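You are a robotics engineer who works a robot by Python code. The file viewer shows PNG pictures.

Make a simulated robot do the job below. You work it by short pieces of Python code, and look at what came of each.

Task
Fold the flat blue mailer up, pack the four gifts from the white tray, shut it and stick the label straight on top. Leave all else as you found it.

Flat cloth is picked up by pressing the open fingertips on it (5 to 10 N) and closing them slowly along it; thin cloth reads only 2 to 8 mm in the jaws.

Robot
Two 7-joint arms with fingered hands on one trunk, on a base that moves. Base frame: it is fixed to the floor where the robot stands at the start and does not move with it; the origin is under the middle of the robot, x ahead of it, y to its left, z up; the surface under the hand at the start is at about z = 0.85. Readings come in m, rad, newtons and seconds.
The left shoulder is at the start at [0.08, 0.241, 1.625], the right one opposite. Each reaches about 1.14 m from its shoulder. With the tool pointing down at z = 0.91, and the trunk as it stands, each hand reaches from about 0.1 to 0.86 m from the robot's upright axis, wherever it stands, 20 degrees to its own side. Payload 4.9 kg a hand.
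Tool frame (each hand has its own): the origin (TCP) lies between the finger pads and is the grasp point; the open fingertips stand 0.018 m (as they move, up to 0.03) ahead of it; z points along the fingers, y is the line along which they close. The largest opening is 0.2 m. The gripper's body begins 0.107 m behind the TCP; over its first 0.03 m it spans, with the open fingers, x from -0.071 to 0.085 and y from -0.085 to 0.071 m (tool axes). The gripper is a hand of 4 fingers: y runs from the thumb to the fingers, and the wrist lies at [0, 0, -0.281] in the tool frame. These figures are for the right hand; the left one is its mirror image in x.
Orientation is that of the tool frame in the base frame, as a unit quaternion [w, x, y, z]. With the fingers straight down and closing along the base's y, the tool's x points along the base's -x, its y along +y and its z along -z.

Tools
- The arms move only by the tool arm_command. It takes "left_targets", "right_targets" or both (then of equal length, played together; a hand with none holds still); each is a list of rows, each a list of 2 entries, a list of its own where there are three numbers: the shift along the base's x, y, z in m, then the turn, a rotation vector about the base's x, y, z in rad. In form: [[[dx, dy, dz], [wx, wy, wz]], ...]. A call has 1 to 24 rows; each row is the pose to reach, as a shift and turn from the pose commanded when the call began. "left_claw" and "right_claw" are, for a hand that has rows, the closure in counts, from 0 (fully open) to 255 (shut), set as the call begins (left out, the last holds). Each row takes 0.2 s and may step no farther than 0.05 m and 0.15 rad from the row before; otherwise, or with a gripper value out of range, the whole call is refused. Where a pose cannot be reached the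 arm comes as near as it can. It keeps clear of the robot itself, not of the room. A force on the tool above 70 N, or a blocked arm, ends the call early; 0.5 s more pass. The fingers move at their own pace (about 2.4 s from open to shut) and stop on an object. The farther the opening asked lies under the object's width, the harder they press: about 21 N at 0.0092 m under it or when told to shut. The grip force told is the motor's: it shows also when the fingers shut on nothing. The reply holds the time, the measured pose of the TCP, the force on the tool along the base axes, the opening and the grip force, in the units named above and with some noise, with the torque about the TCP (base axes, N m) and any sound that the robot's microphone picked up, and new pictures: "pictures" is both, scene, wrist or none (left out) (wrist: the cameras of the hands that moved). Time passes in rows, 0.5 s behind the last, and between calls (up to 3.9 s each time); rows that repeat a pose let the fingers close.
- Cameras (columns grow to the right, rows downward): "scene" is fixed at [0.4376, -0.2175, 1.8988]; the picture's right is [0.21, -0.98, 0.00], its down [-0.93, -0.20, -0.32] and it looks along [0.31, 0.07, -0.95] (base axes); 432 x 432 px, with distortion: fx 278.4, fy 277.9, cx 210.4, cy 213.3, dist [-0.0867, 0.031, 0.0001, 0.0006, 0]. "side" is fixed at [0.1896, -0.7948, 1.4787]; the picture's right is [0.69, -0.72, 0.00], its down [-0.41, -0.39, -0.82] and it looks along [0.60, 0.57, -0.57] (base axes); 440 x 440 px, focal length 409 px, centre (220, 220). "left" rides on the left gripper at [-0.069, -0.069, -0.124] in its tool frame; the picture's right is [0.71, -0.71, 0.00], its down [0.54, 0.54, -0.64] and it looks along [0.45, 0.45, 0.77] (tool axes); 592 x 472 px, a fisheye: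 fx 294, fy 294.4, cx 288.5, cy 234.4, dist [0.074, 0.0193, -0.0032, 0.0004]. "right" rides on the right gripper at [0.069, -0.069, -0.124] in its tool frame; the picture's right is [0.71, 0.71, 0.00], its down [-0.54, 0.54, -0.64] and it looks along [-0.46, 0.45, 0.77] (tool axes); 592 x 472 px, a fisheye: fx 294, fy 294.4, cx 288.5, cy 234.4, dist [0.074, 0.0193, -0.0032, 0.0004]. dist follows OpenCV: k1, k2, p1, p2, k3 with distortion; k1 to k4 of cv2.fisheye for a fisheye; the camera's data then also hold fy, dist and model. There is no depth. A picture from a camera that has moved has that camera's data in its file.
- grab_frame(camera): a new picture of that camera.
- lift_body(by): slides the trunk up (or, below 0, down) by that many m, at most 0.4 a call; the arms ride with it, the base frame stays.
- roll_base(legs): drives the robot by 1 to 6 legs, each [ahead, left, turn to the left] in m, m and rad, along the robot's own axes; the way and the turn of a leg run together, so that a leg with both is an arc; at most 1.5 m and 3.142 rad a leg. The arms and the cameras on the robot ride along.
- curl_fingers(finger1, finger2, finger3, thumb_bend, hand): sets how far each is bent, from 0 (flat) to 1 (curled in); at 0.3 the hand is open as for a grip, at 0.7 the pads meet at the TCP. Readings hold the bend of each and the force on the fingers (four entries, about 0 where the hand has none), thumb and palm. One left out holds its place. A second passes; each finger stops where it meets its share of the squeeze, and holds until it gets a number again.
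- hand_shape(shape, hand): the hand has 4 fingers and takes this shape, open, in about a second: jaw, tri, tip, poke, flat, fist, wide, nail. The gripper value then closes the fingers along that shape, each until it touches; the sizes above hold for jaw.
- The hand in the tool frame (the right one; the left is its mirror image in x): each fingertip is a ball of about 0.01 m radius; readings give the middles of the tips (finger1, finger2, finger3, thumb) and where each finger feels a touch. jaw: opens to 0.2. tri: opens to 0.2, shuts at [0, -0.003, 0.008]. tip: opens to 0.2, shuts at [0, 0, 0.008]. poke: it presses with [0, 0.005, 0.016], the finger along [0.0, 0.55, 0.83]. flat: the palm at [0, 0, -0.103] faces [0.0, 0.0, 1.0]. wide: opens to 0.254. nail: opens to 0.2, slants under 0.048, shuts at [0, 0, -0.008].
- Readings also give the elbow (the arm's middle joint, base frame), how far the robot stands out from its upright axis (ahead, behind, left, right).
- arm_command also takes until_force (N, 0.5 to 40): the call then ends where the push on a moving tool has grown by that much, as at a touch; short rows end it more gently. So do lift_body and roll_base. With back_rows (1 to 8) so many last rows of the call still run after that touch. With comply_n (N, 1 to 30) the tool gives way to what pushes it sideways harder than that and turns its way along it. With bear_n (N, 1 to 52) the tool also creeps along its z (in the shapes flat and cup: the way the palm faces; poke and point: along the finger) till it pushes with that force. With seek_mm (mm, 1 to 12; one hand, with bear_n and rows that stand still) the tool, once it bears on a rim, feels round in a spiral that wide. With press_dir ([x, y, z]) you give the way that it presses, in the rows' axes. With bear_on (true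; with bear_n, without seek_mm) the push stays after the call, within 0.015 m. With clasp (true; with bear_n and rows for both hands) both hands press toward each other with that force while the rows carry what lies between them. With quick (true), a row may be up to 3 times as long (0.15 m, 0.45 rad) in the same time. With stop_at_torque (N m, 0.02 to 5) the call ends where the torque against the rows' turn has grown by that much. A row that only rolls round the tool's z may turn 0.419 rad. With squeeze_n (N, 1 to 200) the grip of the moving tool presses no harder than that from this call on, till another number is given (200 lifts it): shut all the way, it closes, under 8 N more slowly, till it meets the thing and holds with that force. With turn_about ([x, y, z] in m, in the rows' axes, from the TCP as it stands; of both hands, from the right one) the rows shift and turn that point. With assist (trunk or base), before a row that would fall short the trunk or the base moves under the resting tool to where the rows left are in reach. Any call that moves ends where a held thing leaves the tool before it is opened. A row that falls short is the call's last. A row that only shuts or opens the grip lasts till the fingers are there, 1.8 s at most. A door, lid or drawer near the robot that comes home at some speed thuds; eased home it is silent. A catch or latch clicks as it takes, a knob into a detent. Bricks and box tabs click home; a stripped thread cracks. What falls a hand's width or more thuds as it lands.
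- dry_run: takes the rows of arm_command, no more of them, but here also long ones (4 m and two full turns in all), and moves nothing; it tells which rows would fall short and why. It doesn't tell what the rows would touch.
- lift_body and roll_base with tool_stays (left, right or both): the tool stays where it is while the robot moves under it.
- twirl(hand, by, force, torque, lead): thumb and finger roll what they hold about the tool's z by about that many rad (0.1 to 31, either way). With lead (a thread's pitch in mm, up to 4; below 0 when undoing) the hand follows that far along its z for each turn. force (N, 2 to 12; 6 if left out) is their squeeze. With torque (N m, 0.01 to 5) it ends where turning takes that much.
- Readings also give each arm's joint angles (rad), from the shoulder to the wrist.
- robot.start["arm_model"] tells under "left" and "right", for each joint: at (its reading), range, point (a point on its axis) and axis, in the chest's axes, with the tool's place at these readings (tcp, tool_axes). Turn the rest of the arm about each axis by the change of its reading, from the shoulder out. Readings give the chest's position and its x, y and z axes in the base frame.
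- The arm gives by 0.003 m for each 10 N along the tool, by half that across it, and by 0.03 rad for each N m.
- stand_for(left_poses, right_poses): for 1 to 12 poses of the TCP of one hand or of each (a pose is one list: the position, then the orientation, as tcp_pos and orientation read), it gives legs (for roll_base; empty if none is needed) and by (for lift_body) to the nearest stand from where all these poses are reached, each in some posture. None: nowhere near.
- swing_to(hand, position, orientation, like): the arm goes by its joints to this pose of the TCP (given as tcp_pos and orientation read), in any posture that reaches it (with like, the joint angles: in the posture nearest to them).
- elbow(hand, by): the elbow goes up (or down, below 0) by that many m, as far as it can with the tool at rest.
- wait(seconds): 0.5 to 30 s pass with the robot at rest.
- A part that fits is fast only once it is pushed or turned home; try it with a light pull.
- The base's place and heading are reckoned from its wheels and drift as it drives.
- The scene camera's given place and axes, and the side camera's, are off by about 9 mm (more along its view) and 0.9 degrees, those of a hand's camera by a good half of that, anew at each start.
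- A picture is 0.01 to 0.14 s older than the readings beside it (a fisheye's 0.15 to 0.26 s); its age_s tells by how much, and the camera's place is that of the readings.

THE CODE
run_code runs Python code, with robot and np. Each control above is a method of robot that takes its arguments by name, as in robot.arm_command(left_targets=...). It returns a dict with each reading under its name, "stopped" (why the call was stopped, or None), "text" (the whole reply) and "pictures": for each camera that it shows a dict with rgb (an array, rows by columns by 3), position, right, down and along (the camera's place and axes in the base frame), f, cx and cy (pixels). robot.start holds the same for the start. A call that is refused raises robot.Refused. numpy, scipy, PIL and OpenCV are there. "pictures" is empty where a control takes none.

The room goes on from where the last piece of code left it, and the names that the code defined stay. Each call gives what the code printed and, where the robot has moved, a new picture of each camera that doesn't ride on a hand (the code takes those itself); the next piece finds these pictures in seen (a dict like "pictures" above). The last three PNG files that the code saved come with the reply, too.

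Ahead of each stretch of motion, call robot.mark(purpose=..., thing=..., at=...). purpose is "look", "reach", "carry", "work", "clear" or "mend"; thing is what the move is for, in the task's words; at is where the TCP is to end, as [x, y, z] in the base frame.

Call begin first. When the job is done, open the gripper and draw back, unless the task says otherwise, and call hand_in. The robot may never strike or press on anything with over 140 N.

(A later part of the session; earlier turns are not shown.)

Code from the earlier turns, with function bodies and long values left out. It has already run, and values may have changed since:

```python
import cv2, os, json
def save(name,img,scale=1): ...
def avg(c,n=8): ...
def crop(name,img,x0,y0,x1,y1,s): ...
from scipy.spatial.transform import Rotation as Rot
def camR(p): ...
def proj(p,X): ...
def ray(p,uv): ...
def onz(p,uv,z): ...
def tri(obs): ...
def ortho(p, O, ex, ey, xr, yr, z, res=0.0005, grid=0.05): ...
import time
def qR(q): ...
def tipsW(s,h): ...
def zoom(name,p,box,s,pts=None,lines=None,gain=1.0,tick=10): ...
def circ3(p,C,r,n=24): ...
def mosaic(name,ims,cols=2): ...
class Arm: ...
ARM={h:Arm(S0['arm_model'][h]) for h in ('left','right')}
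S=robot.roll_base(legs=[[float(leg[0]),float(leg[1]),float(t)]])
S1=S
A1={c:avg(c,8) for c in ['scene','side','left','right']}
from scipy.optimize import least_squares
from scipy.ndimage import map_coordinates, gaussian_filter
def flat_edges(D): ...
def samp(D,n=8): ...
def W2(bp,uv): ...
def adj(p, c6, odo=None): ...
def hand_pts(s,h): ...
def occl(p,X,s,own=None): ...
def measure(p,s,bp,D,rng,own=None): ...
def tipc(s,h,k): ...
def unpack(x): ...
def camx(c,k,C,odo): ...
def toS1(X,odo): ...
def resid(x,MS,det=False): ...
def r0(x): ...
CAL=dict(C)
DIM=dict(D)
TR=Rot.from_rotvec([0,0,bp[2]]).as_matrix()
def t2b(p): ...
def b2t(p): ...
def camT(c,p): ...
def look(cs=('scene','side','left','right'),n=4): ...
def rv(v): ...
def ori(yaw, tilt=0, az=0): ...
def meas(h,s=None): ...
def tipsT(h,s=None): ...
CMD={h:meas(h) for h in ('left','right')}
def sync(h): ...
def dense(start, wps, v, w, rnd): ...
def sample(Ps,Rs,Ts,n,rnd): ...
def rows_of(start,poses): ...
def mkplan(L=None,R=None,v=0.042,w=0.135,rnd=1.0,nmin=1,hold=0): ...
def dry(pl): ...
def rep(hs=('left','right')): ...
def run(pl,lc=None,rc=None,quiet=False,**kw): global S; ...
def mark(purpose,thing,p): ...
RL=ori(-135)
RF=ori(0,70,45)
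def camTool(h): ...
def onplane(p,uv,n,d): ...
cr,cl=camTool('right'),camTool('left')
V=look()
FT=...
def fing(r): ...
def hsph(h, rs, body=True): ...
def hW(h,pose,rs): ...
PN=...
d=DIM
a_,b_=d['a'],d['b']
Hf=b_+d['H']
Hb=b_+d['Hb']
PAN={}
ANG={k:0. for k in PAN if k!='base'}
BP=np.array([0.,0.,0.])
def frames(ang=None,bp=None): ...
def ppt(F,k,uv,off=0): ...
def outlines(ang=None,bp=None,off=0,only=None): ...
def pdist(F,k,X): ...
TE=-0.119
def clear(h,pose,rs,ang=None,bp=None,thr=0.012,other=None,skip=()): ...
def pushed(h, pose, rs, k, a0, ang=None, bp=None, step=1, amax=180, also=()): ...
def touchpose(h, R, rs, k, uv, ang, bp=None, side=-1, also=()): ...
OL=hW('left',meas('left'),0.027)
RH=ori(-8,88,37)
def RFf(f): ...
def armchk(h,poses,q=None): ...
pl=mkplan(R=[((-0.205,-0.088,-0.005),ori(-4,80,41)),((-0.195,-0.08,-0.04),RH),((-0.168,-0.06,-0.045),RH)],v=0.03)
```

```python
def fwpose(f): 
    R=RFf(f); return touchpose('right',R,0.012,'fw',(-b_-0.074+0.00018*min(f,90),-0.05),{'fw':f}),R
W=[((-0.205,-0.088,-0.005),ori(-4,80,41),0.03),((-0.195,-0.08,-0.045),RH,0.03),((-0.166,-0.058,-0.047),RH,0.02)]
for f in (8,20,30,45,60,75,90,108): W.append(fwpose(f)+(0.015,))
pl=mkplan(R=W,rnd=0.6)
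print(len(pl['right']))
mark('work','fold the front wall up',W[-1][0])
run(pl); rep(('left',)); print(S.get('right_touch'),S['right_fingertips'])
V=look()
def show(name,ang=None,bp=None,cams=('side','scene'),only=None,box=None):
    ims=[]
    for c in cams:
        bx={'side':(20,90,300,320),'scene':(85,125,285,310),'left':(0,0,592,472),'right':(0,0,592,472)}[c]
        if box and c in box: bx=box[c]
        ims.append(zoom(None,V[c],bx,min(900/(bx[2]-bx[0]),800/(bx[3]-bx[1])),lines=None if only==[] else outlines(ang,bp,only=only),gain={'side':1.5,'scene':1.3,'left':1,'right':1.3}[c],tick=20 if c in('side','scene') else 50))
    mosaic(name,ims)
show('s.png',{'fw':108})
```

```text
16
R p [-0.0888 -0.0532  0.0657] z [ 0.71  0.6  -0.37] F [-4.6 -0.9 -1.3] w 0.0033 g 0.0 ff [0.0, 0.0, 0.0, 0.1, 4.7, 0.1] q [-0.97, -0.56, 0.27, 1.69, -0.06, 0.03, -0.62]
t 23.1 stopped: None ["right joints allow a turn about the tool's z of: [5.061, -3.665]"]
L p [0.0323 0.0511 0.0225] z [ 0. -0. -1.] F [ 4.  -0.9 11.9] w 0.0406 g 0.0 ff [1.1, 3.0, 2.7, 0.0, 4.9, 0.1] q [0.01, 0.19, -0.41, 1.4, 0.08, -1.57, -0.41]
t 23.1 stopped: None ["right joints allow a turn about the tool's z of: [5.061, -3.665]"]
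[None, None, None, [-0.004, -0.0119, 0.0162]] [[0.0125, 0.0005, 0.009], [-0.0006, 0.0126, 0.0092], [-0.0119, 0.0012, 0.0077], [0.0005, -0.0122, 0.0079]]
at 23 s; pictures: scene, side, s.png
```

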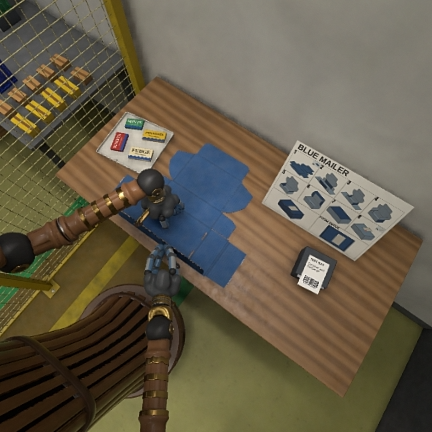

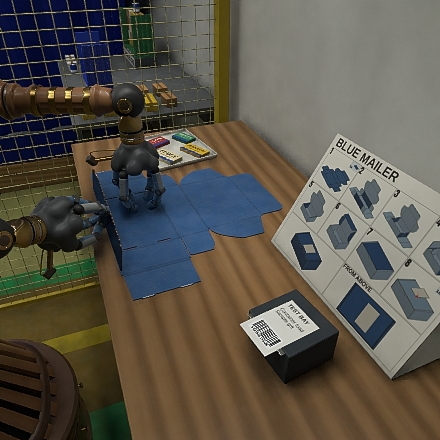

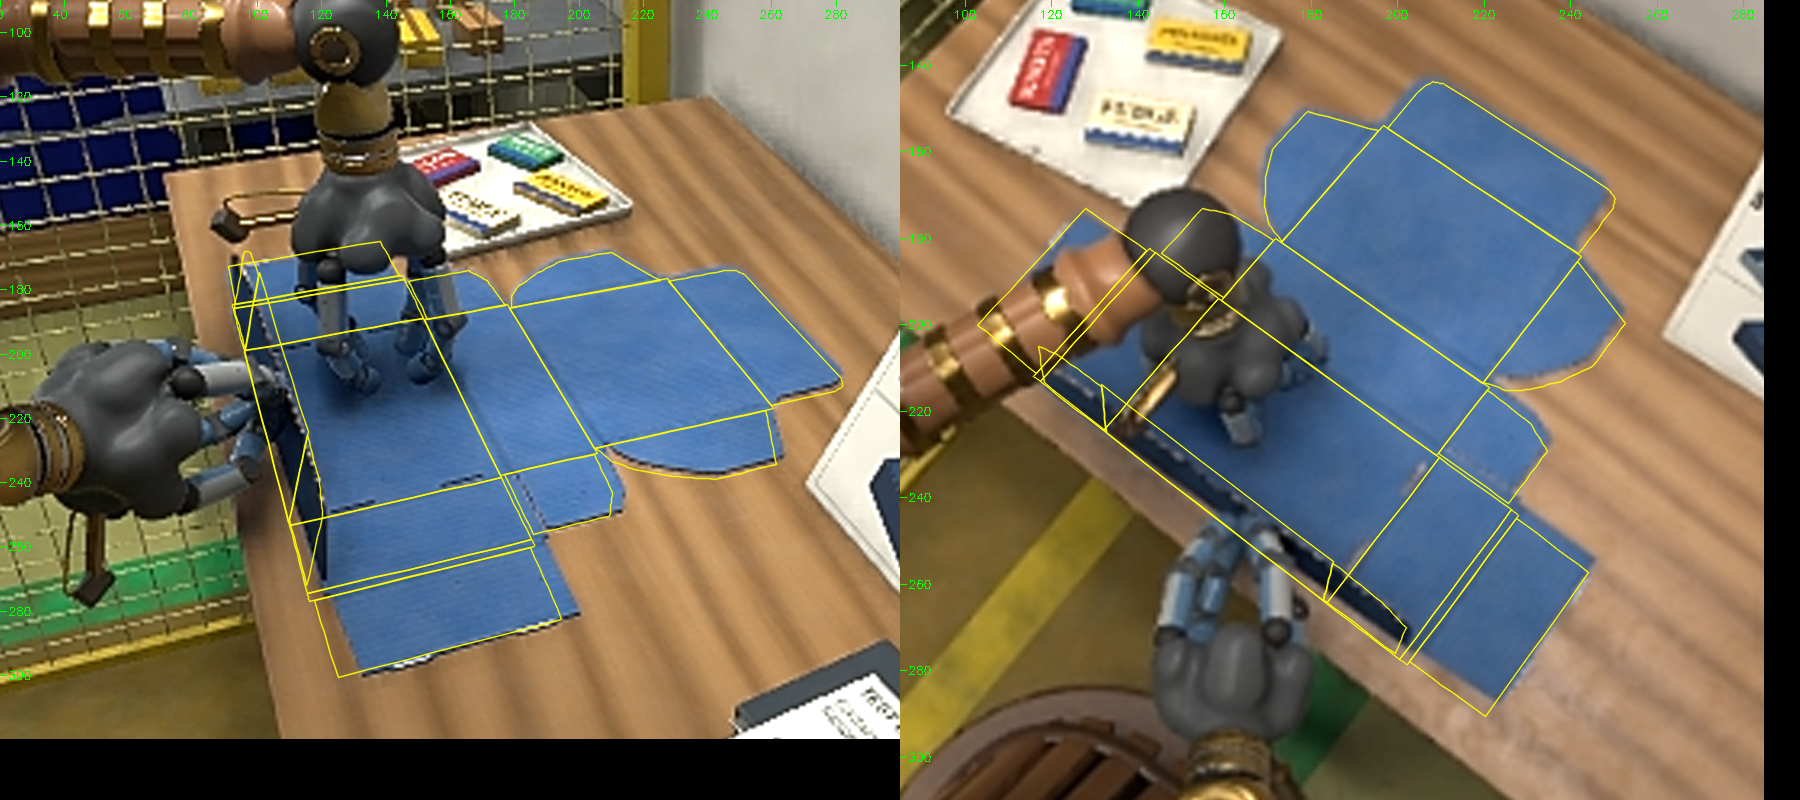

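```python
def rs_of(h,s=None):
    t=np.array((s or S)[h+'_fingertips']); return list(np.hypot(t[:,0],t[:,1]))
def robot_sph(own=None):
    Ls=[]
    for h in ('left','right'):
        L=hW(h,meas(h),rs_of(h))
        if h==own: L=L[L[:,4]<=12]
        Ls.append(L[:,:4])
        if h!=own:
            w=meas(h)[0]-0.281*meas(h)[1][:,2]; e=b2t(S[h+'_elbow'])
            Ls.append(np.c_[np.linspace(w,e,14),np.linspace(0.052,0.07,14)])
    return np.concatenate(Ls)
def edge_samples(step=0.008):
    E=[]
    for k,(par,hp,o,poly) in PAN.items():
        poly=np.array(poly)
        for i in range(len(poly)):
            p0,p1=poly[i],poly[(i+1)%len(poly)]; Ln=np.linalg.norm(p1-p0)
            if Ln<0.012: continue
            hinge=par is not None and abs((p0-hp)@o)<1e-6 and abs((p1-hp)@o)<1e-6
            if k=='base' or (not hinge and any(v[0]==k and abs((p0-v[1])@v[2])<1e-6 and abs((p1-v[1])@v[2])<1e-6 for v in PAN.values())): continue
            n=max(1,int(Ln/step))
            for t in (np.arange(n)+.5)/n: E.append((k,p0+t*(p1-p0),(p1-p0)/Ln,hinge))
    return E
ES=edge_samples(); ESk=np.array([e[0] for e in ES]); ESp=np.array([np.r_[e[1],0] for e in ES]); ESd=np.array([np.r_[e[2],0] for e in ES]); ESh=np.array([e[3] for e in ES])
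def es_world(F,cpos=None):
    X=np.zeros((len(ES),3)); Dn=np.zeros((len(ES),3))
    for k in PAN:
        m=ESk==k
        if m.any():
            X[m]=ESp[m]@F[k][0].T+F[k][1]; Dn[m]=ESd[m]@F[k][0].T
            if cpos is not None:
                n=F[k][0][:,2]; X[m]+=0.001*np.sign((cpos-X[m])@n)[:,None]*n
    return X,Dn
def visible(p,X,F,sph):
    c=p['position']; dd=X-c; Ln=np.linalg.norm(dd,axis=1); dd=dd/Ln[:,None]; ok=np.ones(len(X),bool)
    for k in PAN:
        R,t=F[k]; n=R[:,2]; den=dd@n; s=((t-c)@n)/np.where(abs(den)<1e-6,1e-6,den)
        hit=(s>0)&(s<Ln-0.008)&(ESk!=k)
        if hit.any(): ok[hit]&=pdist(F,k,c+dd[hit]*s[hit,None])>0.001
    t=np.clip((sph[:,:3]-c)@dd.T,0,Ln[None]); D2=np.linalg.norm(c+t[...,None]*dd[None]-sph[:,None,:3],axis=2)
    return ok&(D2>sph[:,3:4]+0.003).all(0)
def fit(free,cams=('side','scene','left','right'),pose=True,ang=None,rngs=(7,4,2.5),verbose=True,skip=(),commit=True,six=False):
    global BP
    A={**ANG,**(ang or {})}; bp0=np.array(BP,float)
    if six and len(bp0)==3: bp0=np.r_[bp0,0,0,0]
    nb=len(bp0) if pose else 0
    sc=np.array([100,100,1,100,1,1])[:nb]
    x=np.r_[bp0[:nb]*sc,[A[k] for k in free]]; x0=x.copy()
    def un(x): return {**A,**dict(zip(free,x[nb:]))},(x[:nb]/sc if pose else bp0)
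    for rg in rngs:
        F=frames(*un(x)); M=[]
        for c in cams:
            p=V[c]; X,Dn=es_world(F,p['position']); ok=visible(p,X,F,robot_sph(c))&~np.isin(ESk,skip)
            q=proj(p,X); tn=proj(p,X+0.002*Dn)-q; tl=np.linalg.norm(tn,axis=1); tn/=np.maximum(tl,1e-9)[:,None]; nn=np.c_[-tn[:,1],tn[:,0]]
            Hh,Ww=p['rgb'].shape[:2]; r=rg*(1 if c in('side','scene') else 2.5)
            ok&=(q.min(1)>r+2)&(q[:,0]<Ww-r-3)&(q[:,1]<Hh-r-3)&(((X-p['position'])@p['along'])>0.02)
            ii=np.where(ok)[0]
            if not len(ii): continue
            ts=np.arange(-r-1,r+1.01,0.25); img=np.log(p['rgb'].astype(np.float32)+12); prof=0
            for kk in (-1,0,1):
                Q=q[ii,None]+kk*tn[ii,None]+ts[None,:,None]*nn[ii,None]
                prof=prof+cv2.remap(img,Q[...,0].astype(np.float32),Q[...,1].astype(np.float32),cv2.INTER_CUBIC)/3
            prof=gaussian_filter(prof,(0,1.5,0)); g=np.linalg.norm(np.gradient(prof,axis=1),axis=2)*4
            gw=g*np.exp(-0.5*(ts/(r*1.0))**2); j=gw[:,3:-3].argmax(1)+3; gs=g[np.arange(len(ii)),j]
            good=(gs>0.10)&(j>3)&(j<len(ts)-4)
            dist=np.linalg.norm(X[ii]-p['position'],axis=1)
            M.append((p,ii[good],(q[ii]+ts[j][:,None]*nn[ii])[good],nn[ii][good],(1/np.hypot(0.5,0.0012*p['f']/dist))[good]))
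        def res(x):
            F=frames(*un(x)); r=[(x-x0)/30]
            for p,ii,qq,nn,w in M: r.append(((proj(p,es_world(F,p['position'])[0][ii])-qq)*nn).sum(1)*w)
            return np.concatenate(r)
        sol=least_squares(res,x,loss='cauchy',f_scale=1.0); x=sol.x
    A2,bp2=un(x)
    if commit: ANG.update(A2); BP=np.array(bp2)
    if verbose:
        cnt={k:int(sum((ESk[m[1]]==k).sum() for m in M)) for k in free}
        print('BP',np.round(bp2,4),{k:(round(float(A2[k]),1),cnt[k]) for k in free},'n',[len(m[1]) for m in M],'med %.2f'%np.median(np.abs(sol.fun)))
    return A2,bp2
fit(['fw','feL','feR'],ang={'fw':104})
p,R=meas('right'); print('touch',p+R@np.array(S['right_touch'][3]))
f0=ANG['fw']
W=[fwpose(f0-14)+(0.012,),fwpose(f0-28)+(0.012,)]
pl=mkplan(R=W,hold=2)
mark('work','ease off the front wall to see it stay',W[-1][0])
run(pl); print(S.get('right_touch'))
V=look(); fit(['fw','feL','feR'],ang={'fw':f0-25})
show('s.png')
```

```text
BP [ 0.0061 -0.0023  1.6634] {'fw': (97.7, 131), 'feL': (0.5, 67), 'feR': (1.3, 74)} n [498, 397, 81, 84] med 0.75
touch [-0.0713409  -0.0535653   0.05499708]
R p [-0.1231 -0.0604  0.0558] z [ 0.72  0.6  -0.36] F [-1.7  1.   2.1] w 0.004 g 0.0 ff [0.0, 0.1, 2.2, 0.0, 0.0, 0.0] q [-0.87, -0.59, 0.19, 1.67, -0.08, 0.12, -0.65]
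t 24.8 stopped: None ["right joints allow a turn about the tool's z of: [4.887, -3.316]"]
[None, None, [-0.0357, -0.0043, -0.0013], None]
BP [ 0.0059 -0.0031  1.793 ] {'fw': (70.0, 162), 'feL': (1.2, 73), 'feR': (0.5, 68)} n [531, 406, 68, 96] med 0.77
at 25 s; pictures: scene, side, s.png
```

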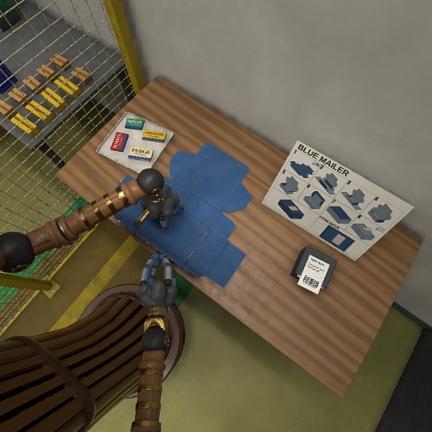

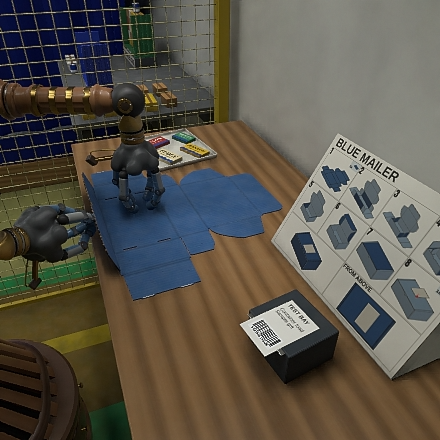

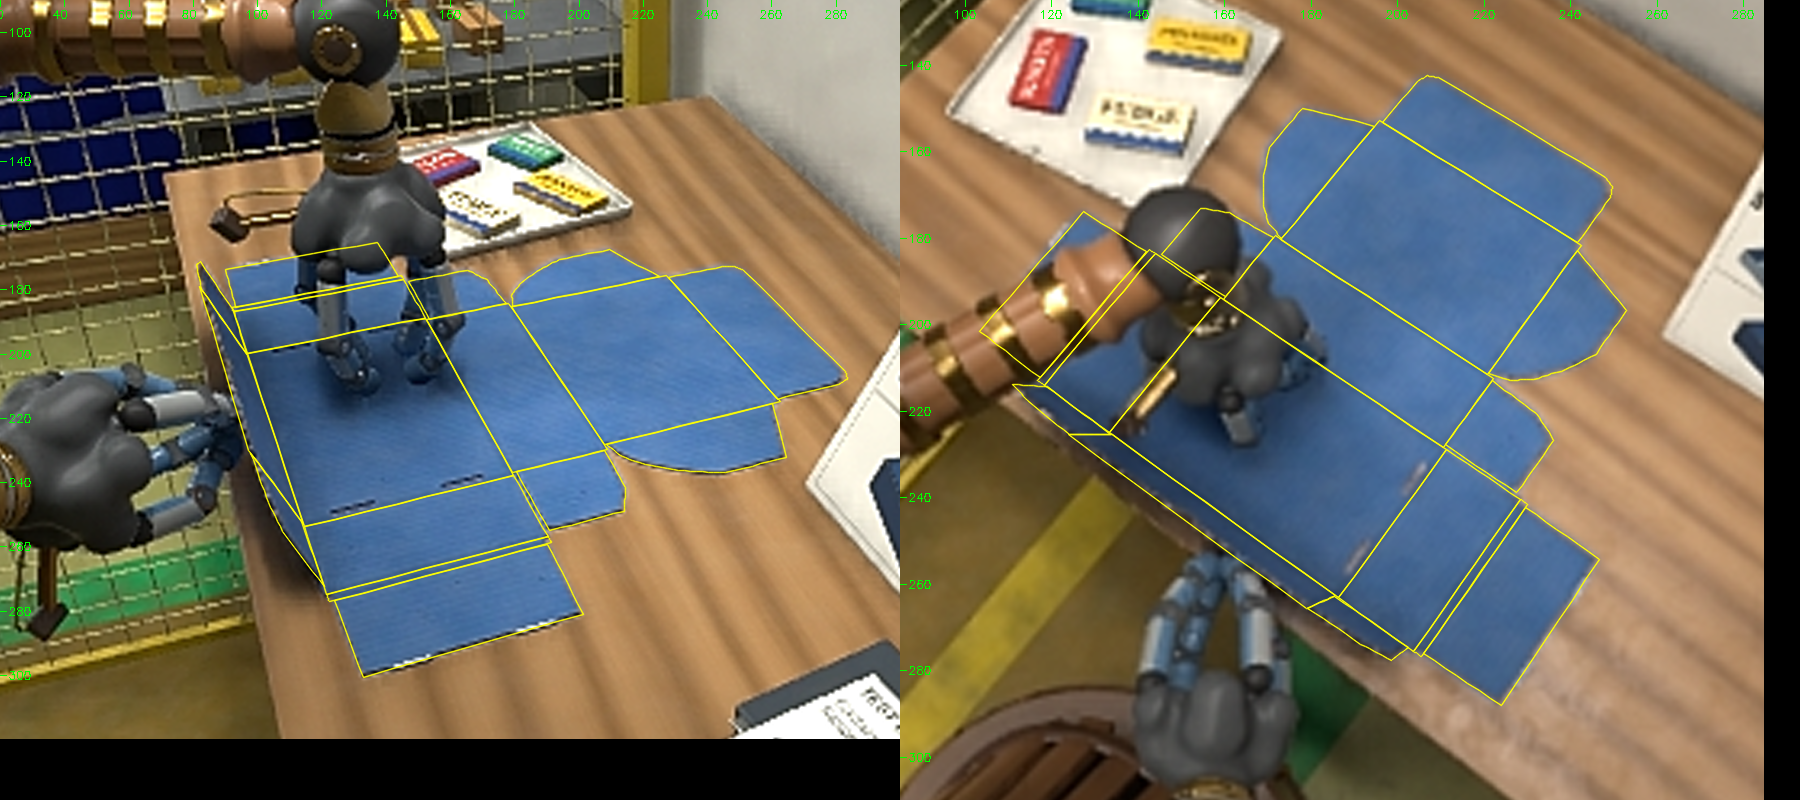

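```python
print([l for l in S['text'].split('\n') if 'mean' in l or 'right_force' in l or 'moment' in l])
V=look(n=8)
mosaic('s.png',[zoom(None,V['side'],(230,275,350,395),7,gain=2),zoom(None,V['scene'],(280,235,350,305),12,gain=1.6)])
```

```text
['left_mean force: [0.73, -2.29, 13.43]', 'left_moment: [0.21, 0.21, 0.02]', 'right_force: [-1.1, 1.6, 2.1]', 'right_mean force: [-2.22, 1.03, 1.39]', 'right_moment: [-0.03, -0.05, -0.01]']
at 25 s; pictures: s.png
```

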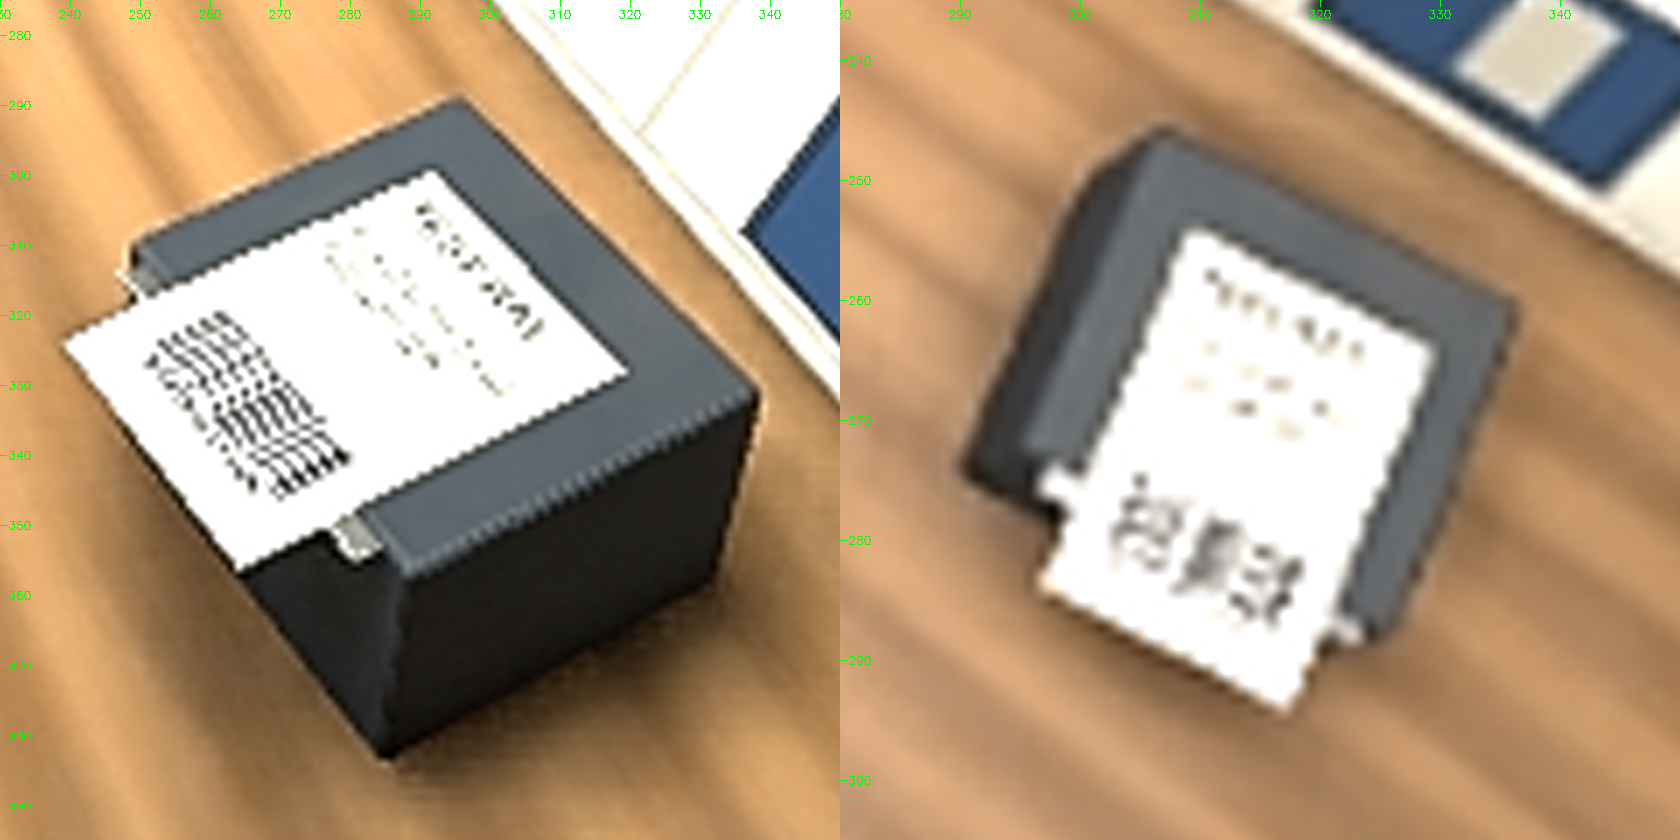

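```python
pairs={'lab FL':((238.8,324.3),(296.3,283.7)),'lab FR':((264.3,356.8),(317.2,294.3)),'lab BL':((291.8,299),(309.2,253.8)),'lab BR':((320,328.3),(329.7,264)),
 'disp BL':((295.3,288.7),(306.8,245.3)),'disp BR':((338.7,331),(337,260.3)),'disp FL':((248.5,310),(295,272.5)),'disp FR':((288,357.5),(325,289.3)),
 'board BL':((271,240.5),(271.5,209)),'board TL':((338,133.5),(297.5,140))}
LP={}
for k,(a,b) in pairs.items():
    X,e=tri([(V['side'],a),(V['scene'],b)]); LP[k]=X; print(k,X.round(4),e)
print(onz(V['side'],[(271,240.5),(285,384),(332,357)],0).round(3))
```

```text
lab FL [ 0.0937 -0.4965  0.0725] [array([-0.3,  0.1]), array([ 0.1, -0.1])]
lab FR [ 0.1052 -0.5737  0.0741] [array([-0.2,  0.1]), array([ 0.1, -0.1])]
lab BL [ 0.2091 -0.4786  0.0753] [array([ 0., -0.]), array([-0.,  0.])]
lab BR [ 0.2207 -0.5567  0.0755] [array([ 0.3, -0.1]), array([-0.1,  0.1])]
disp BL [ 0.2306 -0.4558  0.0737] [array([ 0.4, -0.2]), array([-0.2,  0.2])]
disp BR [ 0.2486 -0.5721  0.0739] [array([ 0.3, -0.1]), array([-0.1,  0.1])]
disp FL [ 0.1235 -0.4725  0.0727] [array([-0.1,  0.1]), array([ 0.1, -0.1])]
disp FR [ 0.1382 -0.5881  0.0734] [array([-1.4,  0.5]), array([ 0.5, -0.5])]
board BL [ 0.2767 -0.2761  0.0495] [array([ 2.1, -0.9]), array([-1.,  1.])]
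board TL [ 0.4491 -0.222   0.2643] [array([ 0.2, -0.1]), array([-0.1,  0.1])]
[[ 0.303 -0.222  0.   ]
 [ 0.143 -0.588  0.   ]
 [ 0.25  -0.571  0.   ]]
at 25 s; pictures: none, as the robot has not moved
```

```python
def rv(v):
    x,y,z=v; t=(x*x+y*y+z*z)**.5
    if t<1e-12: return np.eye(3)
    x/=t;y/=t;z/=t; c=np.cos(t);s=np.sin(t);C=1-c
    return np.array([[c+x*x*C,x*y*C-z*s,x*z*C+y*s],[y*x*C+z*s,c+y*y*C,y*z*C-x*s],[z*x*C-y*s,z*y*C+x*s,c+z*z*C]])
PAX={k:(np.array([v[2][1],-v[2][0],0.]),np.r_[v[1],0.]) for k,v in PAN.items() if v[0]}
def frames(ang=None,bp=None,only=None):
    ang={**ANG,**(ang or {})}; bp=BP if bp is None else bp
    R0=rv((0,0,np.radians(bp[2]))); t0=np.array([bp[0],bp[1],0.0015])
    if len(bp)>3: R0=R0@rv((np.radians(bp[4]),np.radians(bp[5]),0)); t0=t0+[0,0,bp[3]]
    F={'base':(R0,t0)}
    for k,v in PAN.items():
        if v[0] is None or (only is not None and k not in only): continue
        R,t=F[v[0]]; ax,hp=PAX[k]; Q=rv(ax*ang[k]*np.pi/180); F[k]=(R@Q,t+R@(hp-Q@hp))
    return F
PG={}
for k,v in PAN.items():
    poly=np.array(v[3]); e=np.roll(poly,-1,0)-poly; cr_=poly[:,0]*np.roll(poly[:,1],-1)-poly[:,1]*np.roll(poly[:,0],-1)
    PG[k]=(poly,e,(e*e).sum(1),abs(cr_.sum())/2,((poly+np.roll(poly,-1,0))*cr_[:,None]).sum(0)/(3*cr_.sum()))
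def pdist(F,k,X):
    R,t=F[k]; L=(X-t)@R; poly,e,ee=PG[k][:3]
    w=L[:,None,:2]-poly; tt=np.clip((w*e).sum(2)/ee,0,1); dm=np.sqrt(((w-tt[...,None]*e)**2).sum(2).min(1))
    sg=e[:,0]*w[...,1]-e[:,1]*w[...,0]; dm[(sg>=0).all(1)|(sg<=0).all(1)]=0
    return np.hypot(dm,L[:,2])-0.0015
CL={'fw':.255,'bw':.255,'lid':.24,'tk':.23}
for n in 'LR': CL.update({'fe'+n:.075,'be'+n:.075,'lf'+n:.152,'so'+n:.164,'ss'+n:.164,'si'+n:.157})
from scipy.optimize import minimize
SB=45.; RHO=0.5
def sim(poses,free,ang,sets=None,bp=None,rs=0.012,h='right',extra=None,sub=0.004,pr=True,every=1):
    ang={**ANG,**ang}; sets={**{k:ang[k] for k in free},**(sets or {})}
    inv=[k for k in PAN if k!='base' and (k in free or PAN[k][0] in free or (PAN[k][0]!='base' and PAN[PAN[k][0]][0] in free))]
    need=set(inv)
    for _ in range(3): need|={PAN[k][0] for k in need if PAN[k][0]}
    x=np.radians([ang[k] for k in free]); my=np.array([CL[k] for k in free]); sb=np.radians(SB); st=np.radians([sets[k] for k in free]); out=[]
    for i in range(1,len(poses)):
        (p0,R0),(p1,R1)=poses[i-1][:2],poses[i][:2]; dr=Rot.from_matrix(R1@R0.T).as_rotvec(); p0=np.array(p0);p1=np.array(p1)
        n=max(1,int(np.ceil((np.linalg.norm(p1-p0)+0.08*np.linalg.norm(dr))/sub)))
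        for t in np.arange(1,n+1)/n:
            L=hW(h,(p0+t*(p1-p0),rv(dr*t)@R0),rs); nh=len(L)
            if extra is not None: L=np.r_[L,extra]
            F=frames({**ang,**dict(zip(free,np.degrees(x)))},bp,need)
            near={k:np.where(pdist(F,k,L[:,:3])-L[:,3]<0.02)[0] for k in inv}
            def E(x,det=False):
                F=frames({**ang,**dict(zip(free,np.degrees(x)))},bp,need); dd=np.abs(x-st)
                e=(my*np.where(dd<sb,0.5*dd*dd/sb,dd-0.5*sb)).sum(); who={}
                for k in inv:
                    R,tt=F[k]; e+=RHO*9.81*PG[k][3]*(R[2,:2]@PG[k][4]+tt[2])
                    P3=PG[k][0]@R[:,:2].T+tt; zz=np.minimum(P3[:,2]-0.0015,0)*(P3[:,0]>TE); e+=1500*(zz*zz).sum()
                    ii=near[k]
                    if len(ii):
                        pen=np.minimum(pdist(F,k,L[ii,:3])-L[ii,3],0); e+=1500*(pen*pen).sum()
                        if det and pen.min()<0: j=ii[pen.argmin()]; who[k]=(('' if j<nh else 'other ')+PN[int(L[j,4])],round(-3000*pen.sum(),1))
                return who if det else e
            x=minimize(E,x,method='L-BFGS-B',bounds=[(a-0.15,a+0.15) for a in x],options=dict(maxiter=25,ftol=1e-8,eps=1e-6)).x
            st=np.clip(st,x-sb,x+sb)
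        A={**ang,**dict(zip(free,np.degrees(x)))}; out.append((A,dict(zip(free,np.degrees(st)))))
        if pr and (i%every==0 or i==len(poses)-1): print(i,p1.round(3),{k:round(A[k]) for k in free},E(x,True),envclear(h,(p1,R1),rs,other=extra))
    if pr: print('sets',{k:round(v) for k,v in out[-1][1].items()})
    return out
def boxd(X,c,yaw,half):
    L=np.abs((X-c)@rv((0,0,np.radians(yaw))))-half; return np.linalg.norm(np.maximum(L,0),axis=1)+np.minimum(L.max(1),0)
def envclear(h,pose,rs,thr=0.015,other=None):
    L=hW(h,pose,rs); X=L[:,:3]; out={}
    bn=np.array([-0.264,0,0.146]); bn/=np.linalg.norm(bn)
    ds={'table':np.hypot(np.maximum(TE-X[:,0],0),np.maximum(X[:,2],0)),'disp':boxd(X,np.array([0.185,-0.522,0.037]),8.5,np.array([0.056,0.06,0.038])),
        'label':boxd(X,np.array([0.157,-0.526,0.074]),8.5,np.array([0.059,0.04,0.001])),
        'board':np.hypot(np.hypot(np.maximum((X-[0.303,0,0])@bn,0),np.maximum(X[:,1]+0.22,0)),np.maximum(X[:,2]-0.27,0)),
        'tray':boxd(X,np.array([0.21,0.365,0.015]),6,np.array([0.125,0.135,0.015])),'fence':0.64-X[:,1]}
    for k,dd in ds.items():
        dd=dd-L[:,3]; i=dd.argmin()
        if dd[i]<thr: out[k]=(round(dd[i]*1000),PN[int(L[i,4])])
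    if other is not None:
        dd=np.linalg.norm(L[:,None,:3]-other[None,:,:3],axis=2)-L[:,None,3]-other[None,:,3]; i,j=np.unravel_index(dd.argmin(),dd.shape)
        if dd[i,j]<0.03: out['other']=(round(dd[i,j]*1000),PN[int(L[i,4])],PN[int(other[j,4])])
    return out
def aim(h,z,cam):
    # orientation with the fingers along z and the hand camera toward 'cam'
    z=np.array(z,float); z/=np.linalg.norm(z); c=np.array(cam,float); c-=z*(c@z); c/=np.linalg.norm(c); e=np.cross(z,c)
    if h=='right': x=(c+e)/2**.5; y=(e-c)/2**.5
    else: x=(e-c)/2**.5; y=-(c+e)/2**.5
    return np.c_[x,y,z]
def zdir(tilt,az): t,a=np.radians([tilt,az]); return np.array([np.sin(t)*np.cos(a),np.sin(t)*np.sin(a),-np.cos(t)])
print(np.abs(aim('left',(0,0,-1),(-1,0,0))-RL).max(),np.abs(aim('right',(0,0,-1),(-1,0,0))-ori(-45)).max())
def bwpose(f,rad,v,lean,down,off=0.022):
    # tip cluster behind the back wall's plane at fold f, 'rad' from the hinge; fingers point left, 'lean' deg toward the panel and 'down' deg toward the hinge
    F=frames({'bw':f}); R,t=F['bw']; er,ev,en=R.T; l,dn=np.radians([lean,down])
    z=np.cos(l)*(np.cos(dn)*ev-np.sin(dn)*er)+np.sin(l)*en
    Q=aim('right',z,er+ev*np.sin(dn)); return ppt(F,'bw',(b_+rad,v),-off)-0.008*z,Q
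t0=time.time()
LH=(np.array([-0.02,-0.02,0.026]),aim('left',zdir(30,-10),(-1,0,0))); OL=hW('left',LH,0.03)
print('L',clear('left',LH,0.03,{'fw':55}))
PB=[bwpose(30,0.13,-0.095,-11,8),bwpose(45,0.12,-0.09,-2,18),bwpose(60,0.10,-0.085,12,25),bwpose(75,0.08,-0.075,26,32),bwpose(90,0.066,-0.06,34,36),bwpose(105,0.064,-0.05,38,40),bwpose(120,0.064,-0.04,42,40),bwpose(137,0.064,-0.04,45,40)]
for p,R in PB: print(p.round(3),R[:,2].round(2))
o=sim([PB[0]]+PB,['bw','lid','lfR','beR'],{'bw':35,'lid':20,'lfR':40,'beR':10,'fw':55},{'bw':0,'lid':0,'lfR':0,'beR':0},extra=OL)
print(time.time()-t0)
```

```text
2.220446049250313e-16 1.1102230246251565e-16
L {'base': (-8, 'th tip'), 'fw': (-1, 'th prox'), 'table': (-5, 'th tip')}
[ 0.215 -0.099  0.049] [-0.05  0.97 -0.23]
[ 0.193 -0.095  0.073] [-0.22  0.94 -0.24]
[ 0.163 -0.09   0.079] [-0.41  0.87 -0.25]
[ 0.137 -0.08   0.076] [-0.57  0.74 -0.35]
[ 0.116 -0.065  0.071] [-0.58  0.65 -0.49]
[ 0.098 -0.055  0.074] [-0.48  0.59 -0.65]
[ 0.079 -0.045  0.074] [-0.36  0.56 -0.75]
[ 0.059 -0.046  0.068] [-0.17  0.54 -0.83]
1 [ 0.215 -0.099  0.049] {'bw': 43, 'lid': 11, 'lfR': 31, 'beR': 1} {'lfR': ('f3 prox', np.float64(3.4))} {'table': (-5, 'f2 prox')}
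2 [ 0.193 -0.095  0.073] {'bw': 52, 'lid': 8, 'lfR': 31, 'beR': 0} {'lfR': ('f3 prox', np.float64(3.4))} {}
3 [ 0.163 -0.09   0.079] {'bw': 64, 'lid': 6, 'lfR': 16, 'beR': 3} {'lid': ('f3 tip', np.float64(0.4)), 'beR': ('f3 prox', np.float64(0.7)), 'lfR': ('f3 prox', np.float64(2.7))} {}
4 [ 0.137 -0.08   0.076] {'bw': 74, 'lid': 5, 'lfR': 0, 'beR': 6} {'bw': ('f3 mid', np.float64(1.6)), 'lid': ('th prox', np.float64(0.5)), 'beR': ('f3 prox', np.float64(0.9))} {}
5 [ 0.116 -0.065  0.071] {'bw': 89, 'lid': 0, 'lfR': 0, 'beR': 0} {'bw': ('th tip', np.float64(2.5)), 'lid': ('th tip', np.float64(0.8))} {}
6 [ 0.098 -0.055  0.074] {'bw': 103, 'lid': 2, 'lfR': 0, 'beR': 0} {'bw': ('th tip', np.float64(3.1)), 'lid': ('th tip', np.float64(0.1))} {}
7 [ 0.079 -0.045  0.074] {'bw': 118, 'lid': 4, 'lfR': 0, 'beR': 0} {'bw': ('th tip', np.float64(2.9))} {}
8 [ 0.059 -0.046  0.068] {'bw': 138, 'lid': -23, 'lfR': 0, 'beR': 0} {'lid': ('th prox', np.float64(80.9))} {'other': (-2, 'th mid', 'f2 prox')}
sets {'bw': 93, 'lid': 0, 'lfR': 0, 'beR': 0}
5.214987754821777
at 25 s; pictures: none, as the robot has not moved
```

```python
sync('left')
RPRE=aim('right',zdir(68,88),(1,0,0.05))
R0=CMD['right'][1]; drv=Rot.from_matrix(RPRE@R0.T).as_rotvec(); print(np.degrees(np.linalg.norm(drv)))
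def mixR(A,B,t): return rv(Rot.from_matrix(B@A.T).as_rotvec()*t)@A
WR=[((-0.165,-0.11,0.075),R0),((-0.15,-0.22,0.14),mixR(R0,RPRE,0.2)),((0.05,-0.26,0.14),mixR(R0,RPRE,0.7)),((0.19,-0.24,0.105),mixR(R0,RPRE,0.97)),((0.205,-0.235,0.07),RPRE)]
WL=[((0.025,0.05,0.06),RL,0.012),((-0.07,0.04,0.10),RL,0.012)]
pl=mkplan(L=WL,R=WR)
dry(pl); o=armchk('right',pl['right']+[(np.array([0.215,-0.1,0.06]),PB[0][1])]+PB[1:])
for k in range(0,len(o),2): print(o[k][4].round(2),o[k][2].round(2),round(o[k][1],4))
for (p,R),l in zip(pl['right'],pl['left']): print(p.round(3),clear('right',(p,R),0.012,{'fw':55},thr=0.02),envclear('right',(p,R),0.012,thr=0.03,other=hW('left',l,0.03)),clear('left',l,0.03,{'fw':65},skip=['base']))
```

```text
115.1111727615152
18 rows: right hand would fall short: row 17, 18 (row 17: the arm is stretched; short by 0.032 m and 0.105 rad; the last pose is in reach with the trunk moved by -0.1 m; with assist the robot looks for a place from which the rows are in reach)
left fingertips at the last pose, as now bent (base frame): [[0.625, 0.063, 0.934], [0.663, 0.047, 0.934], [0.68, 0.084, 0.934], [0.642, 0.102, 0.934]]
right fingertips at the last pose, as now bent (base frame): [[0.802, -0.289, 0.908], [0.786, -0.281, 0.907], [0.788, -0.276, 0.924], [0.804, -0.282, 0.925]]
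right forearm-trunk axis min 0.309 ik err 0.4709 last elbow [-0.38 -0.43  0.37] wrist [ 0.02 -0.41  0.28] q [-1.87 -0.41  1.71  1.36 -2.12  1.4  -2.66] max|v| elbow 0.60
[-0.88 -0.66  0.2   1.72 -0.07  0.14 -0.64] [-0.62 -0.47  0.4 ] 0.0
[-1.   -0.81  0.31  1.78 -0.1   0.26 -0.63] [-0.62 -0.53  0.44] 0.0
[-1.15 -0.92  0.45  1.77 -0.16  0.42 -0.65] [-0.59 -0.58  0.47] 0.0
[-1.32 -0.91  0.6   1.65 -0.24  0.56 -0.7 ] [-0.53 -0.6   0.47] 0.0
[-1.5  -0.88  0.77  1.49 -0.32  0.71 -0.77] [-0.47 -0.6   0.47] 0.0
[-1.68 -0.86  0.94  1.31 -0.4   0.87 -0.87] [-0.4  -0.59  0.47] 0.0
[-1.87 -0.77  1.23  1.08 -0.65  1.08 -0.92] [-0.35 -0.55  0.45] 0.0001
[-1.87 -0.71  1.57  0.84 -0.88  1.26 -1.07] [-0.35 -0.53  0.44] 0.1679
[-1.87 -0.77  1.57  0.66 -0.82  1.27 -1.32] [-0.34 -0.55  0.45] 0.3071
[-1.87 -0.67  1.57  0.58 -0.67  1.24 -1.99] [-0.35 -0.52  0.43] 0.4527
[-1.87 -0.72  1.57  0.58 -0.85  1.48 -2.41] [-0.35 -0.54  0.44] 0.4672
[-1.87 -0.74  1.57  0.81 -1.22  1.46 -2.58] [-0.34 -0.55  0.45] 0.4437
[-1.87 -0.55  1.71  1.2  -1.85  1.43 -2.54] [-0.36 -0.49  0.4 ] 0.3347
[-0.147 -0.09   0.067] {'fw': (1, 'f3 tip')} {} {}
[-0.159 -0.121  0.082] {'fw': (17, 'th tip')} {} {}
[-0.159 -0.154  0.101] {} {} {}
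[-0.154 -0.188  0.121] {} {} {}
[-0.143 -0.213  0.135] {} {} {}
[-0.123 -0.225  0.14 ] {} {} {}
[-0.098 -0.23   0.14 ] {} {} {}
[-0.072 -0.236  0.14 ] {} {} {}
[-0.047 -0.241  0.14 ] {} {} {}
[-0.021 -0.246  0.14 ] {} {} {}
[ 0.004 -0.251  0.14 ] {} {} {}
[ 0.03  -0.256  0.14 ] {} {} {}
[ 0.058 -0.257  0.137] {} {} {}
[ 0.09  -0.254  0.13 ] {} {} {}
[ 0.123 -0.25   0.122] {} {} {}
[ 0.156 -0.245  0.114] {} {} {}
[ 0.184 -0.24   0.098] {} {} {}
[ 0.205 -0.235  0.07 ] {} {} {}
at 25 s; pictures: scene, side
```

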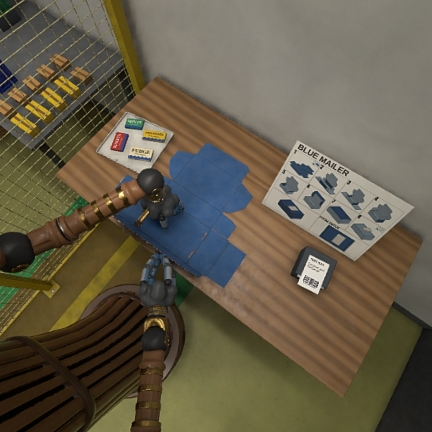

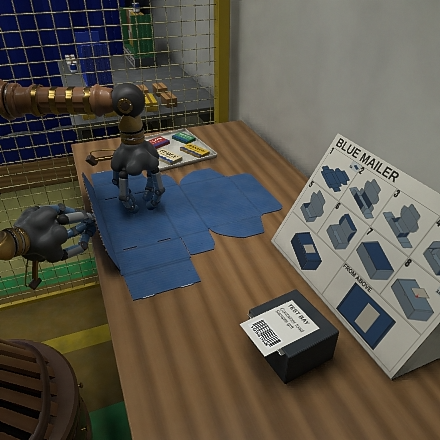

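```python
mark('reach','lid and back wall of the mailer',CMD['right'][0])
S=robot.lift_body(by=-0.22,tool_stays='both'); rep(); print(S.get('right_mean force'),b2t(S['left_elbow']),b2t(S['right_elbow']))
sync('left'); sync('right')
def ik2(s,p,R,q,n=40):
    q=np.array(q,float); qs=q.copy(); mid=s.rng.mean(1); half=(s.rng[:,1]-s.rng[:,0])/2
    for it in range(n):
        x,Rx,P,Ax=s.fk(q); e=np.r_[p-x,0.3*Rot.from_matrix(R@Rx.T).as_rotvec()]
        if np.linalg.norm(e)<2e-4 and it>5: break
        J=np.r_[np.cross(Ax,x-P).T,0.3*Ax.T]; Jp=J.T@np.linalg.inv(J@J.T+2e-4*np.eye(6))
        z=(q-mid)/half; g=-(np.sign(z)*np.abs(z)**5)*0.3-0.02*z
        dq=Jp@e+((np.eye(7)-Jp@J)@g if it<5 else 0)
        q=np.clip(q+dq*min(1,0.3/max(1e-9,np.abs(dq).max())),s.rng[:,0],s.rng[:,1])
    return q,np.linalg.norm(e)
Arm.ik=ik2
WR[0]=((-0.175,-0.10,0.062),R0)
pl=mkplan(L=WL,R=WR); dry(pl)
PB=[bwpose(36,0.125,-0.095,-13,8),bwpose(47,0.12,-0.09,-1,18),bwpose(60,0.10,-0.085,12,25),bwpose(75,0.075,-0.08,26,32),bwpose(90,0.06,-0.075,34,36),bwpose(105,0.058,-0.075,38,40),bwpose(120,0.058,-0.075,42,40),bwpose(137,0.058,-0.075,45,40)]
ext=[(np.array([0.21,-0.17,0.065]),mixR(RPRE,PB[0][1],0.5))]+PB
dry({'right':pl['right'][1::2]+ext}); o=armchk('right',pl['right']+ext)
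for k in range(0,len(o),2): print(o[k][4].round(2),o[k][2].round(2),round(o[k][1],4))
```

```text
L p [0.0321 0.052  0.0235] z [-0.  0. -1.] F [ 1.2  0.7 13. ] w 0.0386 g 0.0 ff [1.4, 3.1, 0.9, 0.0, 7.9, 0.0] q [0.02, 0.24, -0.4, 1.76, 0.1, -1.98, -0.39]
R p [-0.1233 -0.0605  0.0555] z [ 0.72  0.6  -0.35] F [-0.6 -1.4  0.7] w 0.004 g 0.1 ff [0.0, 0.0, 1.5, 0.0, 0.0, 0.0] q [-0.9, -0.75, 0.22, 2.17, -0.01, -0.24, -0.66]
t 28.2 stopped: None ['left hand out of reach, approached as far as the arm can: row 1']
None [-0.33584404  0.19860975  0.17850009] [-0.63129696 -0.49274752  0.24780009]
18 rows: right hand would fall short: row 15, 16, 17, 18 (row 15: joint 1 at its end (1 is at the shoulder); short by 0.009 m and 0.035 rad; another posture of the arm reaches the last pose; with assist the robot looks for a place from which the rows are in reach)
left fingertips at the last pose, as now bent (base frame): [[0.623, 0.064, 0.936], [0.662, 0.046, 0.936], [0.681, 0.084, 0.936], [0.641, 0.101, 0.935]]
right fingertips at the last pose, as now bent (base frame): [[0.802, -0.29, 0.907], [0.785, -0.282, 0.906], [0.787, -0.277, 0.923], [0.804, -0.283, 0.924]]
18 rows: right hand would fall short: row 8, 9, 10, 11, 12, 13, 14, 15, 16, 17, 18 (row 8: joint 1 at its end (1 is at the shoulder); short by 0.044 m and 0.157 rad; another posture of the arm reaches the last pose; with assist the robot looks for a place from which the rows are in reach)
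right fingertips at the last pose, as now bent (base frame): [[0.732, -0.076, 0.912], [0.739, -0.091, 0.902], [0.722, -0.095, 0.899], [0.715, -0.081, 0.907]]
right forearm-trunk axis min 0.303 ik err 0.3956 last elbow [-0.34 -0.56  0.29] wrist [ 0.05 -0.43  0.3 ] q [-1.87 -0.79  1.57  1.68 -1.8   1.39 -2.4 ] max|v| elbow 0.65
[-0.89 -0.83  0.22  2.21  0.01 -0.18 -0.67] [-0.66 -0.51  0.27] 0.0
[-1.02 -1.01  0.34  2.25  0.03 -0.03 -0.68] [-0.65 -0.59  0.33] 0.0
[-1.16 -1.15  0.51  2.24 -0.09  0.16 -0.56] [-0.61 -0.64  0.39] 0.0103
[-1.22 -1.13  0.69  2.12 -0.5   0.35 -0.26] [-0.58 -0.65  0.38] 0.0
[-1.18 -0.89  0.93  1.97 -0.98  0.71 -0.02] [-0.57 -0.59  0.3 ] 0.0
[-1.26 -0.64  1.23  1.79 -1.2   1.09 -0.08] [-0.51 -0.53  0.24] 0.0
[-1.58 -0.63  1.52  1.59 -1.19  1.23 -0.31] [-0.43 -0.53  0.24] 0.0
[-1.87 -0.79  1.6   1.33 -1.02  1.22 -0.65] [-0.34 -0.56  0.29] 0.033
[-1.87 -0.91  1.57  1.1  -0.89  1.24 -0.96] [-0.33 -0.59  0.33] 0.192
[-1.87 -0.87  1.57  1.02 -0.85  1.2  -1.39] [-0.33 -0.58  0.31] 0.2835
[-1.87 -0.86  1.57  0.98 -0.8   1.35 -1.91] [-0.33 -0.58  0.31] 0.3626
[-1.87 -0.9   1.57  1.   -0.98  1.59 -2.25] [-0.33 -0.59  0.33] 0.3956
[-1.87 -0.92  1.57  1.33 -1.34  1.49 -2.32] [-0.33 -0.59  0.33] 0.3329
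[-1.87 -0.79  1.57  1.68 -1.8   1.39 -2.4 ] [-0.34 -0.56  0.29] 0.219
at 28 s; pictures: scene, side
```

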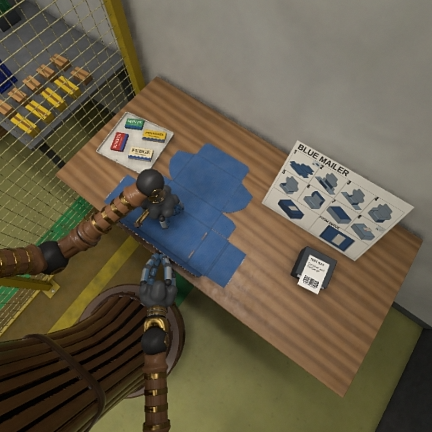

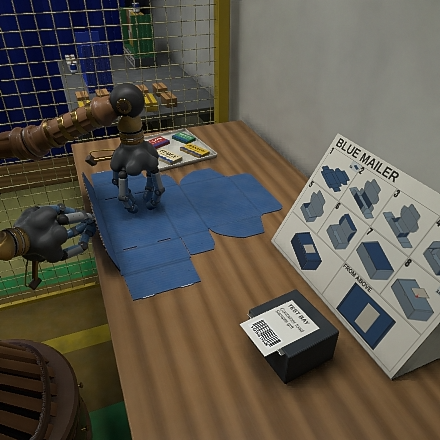

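```python
print(S['text'][-700:]); print(b2t(S['chest position']))
def ikw(h,poses,q=None,pref=None,k=0.0):
    A=ARM[h]; cp=np.array(S['chest position']); CA=np.array(S['chest axes']); q=np.array(S[h+'_joint angles']) if q is None else np.array(q,float); out=[]
    for p,R in poses:
        pc,Rc=CA@(t2b(p)-cp),CA@TR@R
        for it in range(30):
            x,Rx,P,Ax=A.fk(q); e=np.r_[pc-x,0.3*Rot.from_matrix(Rc@Rx.T).as_rotvec()]
            if np.linalg.norm(e)<2e-4: break
            J=np.r_[np.cross(Ax,x-P).T,0.3*Ax.T]; dq=J.T@np.linalg.solve(J@J.T+2e-4*np.eye(6),e)
            q=np.clip(q+dq*min(1,0.1/np.abs(dq).max()),A.rng[:,0],A.rng[:,1])
        P=b2t(A.fk(q)[2]@CA+cp); out.append((q.copy(),np.linalg.norm(e),P[3],P[5]))
    return out
def armchk(h,poses,q=None,every=0):
    o=ikw(h,poses,q); ax=b2t(np.r_[S['robot x, y, heading'][:2],0])[:2]
    dm=min(np.linalg.norm(np.linspace(a[2],a[3],12)[:,:2]-ax,axis=1).min() for a in o)
    print(h,'forearm-trunk %.3f'%dm,'ik err %.4f'%max(a[1] for a in o),'last q',o[-1][0].round(2),'elbow',o[-1][2].round(2),'max|v| %.2f'%max(abs(a[2][1]) for a in o),'min elbow w %.2f'%min(a[2][2] for a in o))
    if every:
        for a in o[::every]: print('  ',a[0].round(2),a[2].round(2),a[3].round(2),round(a[1],4))
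    return o
RM=aim('right',zdir(35,30),(-0.3,-1,0))
for name,W in (('A',[((-0.175,-0.10,0.062),R0),((-0.15,-0.16,0.14),mixR(R0,RM,0.5)),((0.04,-0.20,0.12),RM),((0.19,-0.24,0.105),mixR(RM,RPRE,0.8)),((0.205,-0.235,0.07),RPRE)]),):
    pl=mkplan(R=W); dry(pl); armchk('right',pl['right'],every=2)
```

```text
width: 0.004
right_gripper_force: 0.1
right_shape: jaw
right_bend: [0.68, 0.68, 0.69, 0.69]
right_finger forces: [0.0, 0.0, 1.5, 0.0, 0.0, 0.0]
right_fingertips: [[0.0126, -0.0005, 0.0093], [-0.0006, 0.0126, 0.0092], [-0.0117, 0.0004, 0.0075], [-0.0001, -0.013, 0.0091]]
right_touch: [-, -, [-0.0369, -0.0038, -0.0026], -]
right_joint angles: [-0.904, -0.747, 0.225, 2.173, -0.007, -0.236, -0.663]
right_elbow: [-0.0775, -0.1793, 1.0966]
trunk travel left (down, up): [-0.471, 0.369]
robot x, y, heading: [0.1835, 0.2126, -0.408]
stands out: [0.661, 0.3, 0.319, 0.551]
chest position: [0.1833, 0.2096, 1.4529]
chest axes: [[0.9172, -0.3984, -0.0008], [0.3984, 0.9172, 0.0009], [0.0004, -0.0012, 1.0]]
[-0.55465918 -0.03080976  0.60410009]
23 rows: right hand would fall short: row 18, 19, 20, 21, 22, 23 (row 18: joint 7 at its end (1 is at the shoulder); short by 0.012 m and 0.105 rad; another posture of the arm reaches the last pose; with assist the robot looks for a place from which the rows are in reach)
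right fingertips at the last pose, as now bent (base frame): [[0.802, -0.29, 0.907], [0.785, -0.282, 0.906], [0.787, -0.277, 0.923], [0.804, -0.283, 0.924]]
right forearm-trunk 0.302 ik err 0.5782 last q [-1.87 -0.67  2.2   0.69  2.03 -1.71 -3.  ] elbow [-0.35 -0.54  0.27] max|v| 0.65 min elbow w 0.26
   [-0.89 -0.83  0.22  2.21 -0.   -0.2  -0.66] [-0.66 -0.51  0.27] [-0.35 -0.25  0.16] 0.0
   [-1.02 -0.95  0.32  2.37  0.02 -0.37 -0.69] [-0.64 -0.57  0.31] [-0.35 -0.29  0.22] 0.0
   [-1.25 -1.03  0.54  2.51  0.13 -0.68 -0.73] [-0.57 -0.63  0.34] [-0.31 -0.3   0.3 ] 0.0
   [-1.53 -1.05  0.82  2.46  0.32 -0.88 -0.79] [-0.46 -0.65  0.36] [-0.23 -0.3   0.33] 0.0
   [-1.79 -1.11  1.03  2.31  0.49 -0.97 -0.86] [-0.35 -0.64  0.39] [-0.14 -0.29  0.35] 0.0
   [-1.86 -1.15  1.1   2.18  0.59 -0.87 -1.08] [-0.32 -0.64  0.41] [-0.09 -0.3   0.34] 0.0002
   [-1.82 -1.15  1.1   2.06  0.77 -0.62 -1.5 ] [-0.34 -0.65  0.41] [-0.06 -0.35  0.31] 0.0002
   [-1.83 -1.15  1.12  1.9   1.24 -0.43 -2.17] [-0.33 -0.65  0.41] [-0.03 -0.39  0.29] 0.0002
   [-1.85 -1.05  1.23  1.7   1.81 -0.55 -3.  ] [-0.33 -0.62  0.37] [ 0.02 -0.43  0.26] 0.0002
   [-1.87 -0.69  1.73  1.46  1.7  -1.09 -3.  ] [-0.35 -0.53  0.26] [ 0.06 -0.51  0.24] 0.1446
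   [-1.87 -0.64  2.    1.15  1.84 -1.36 -3.  ] [-0.35 -0.53  0.26] [ 0.03 -0.66  0.18] 0.3517
   [-1.87 -0.67  2.2   0.69  2.03 -1.71 -3.  ] [-0.35 -0.54  0.27] [-0.07 -0.79  0.09] 0.5782
at 28 s; pictures: scene, side
```

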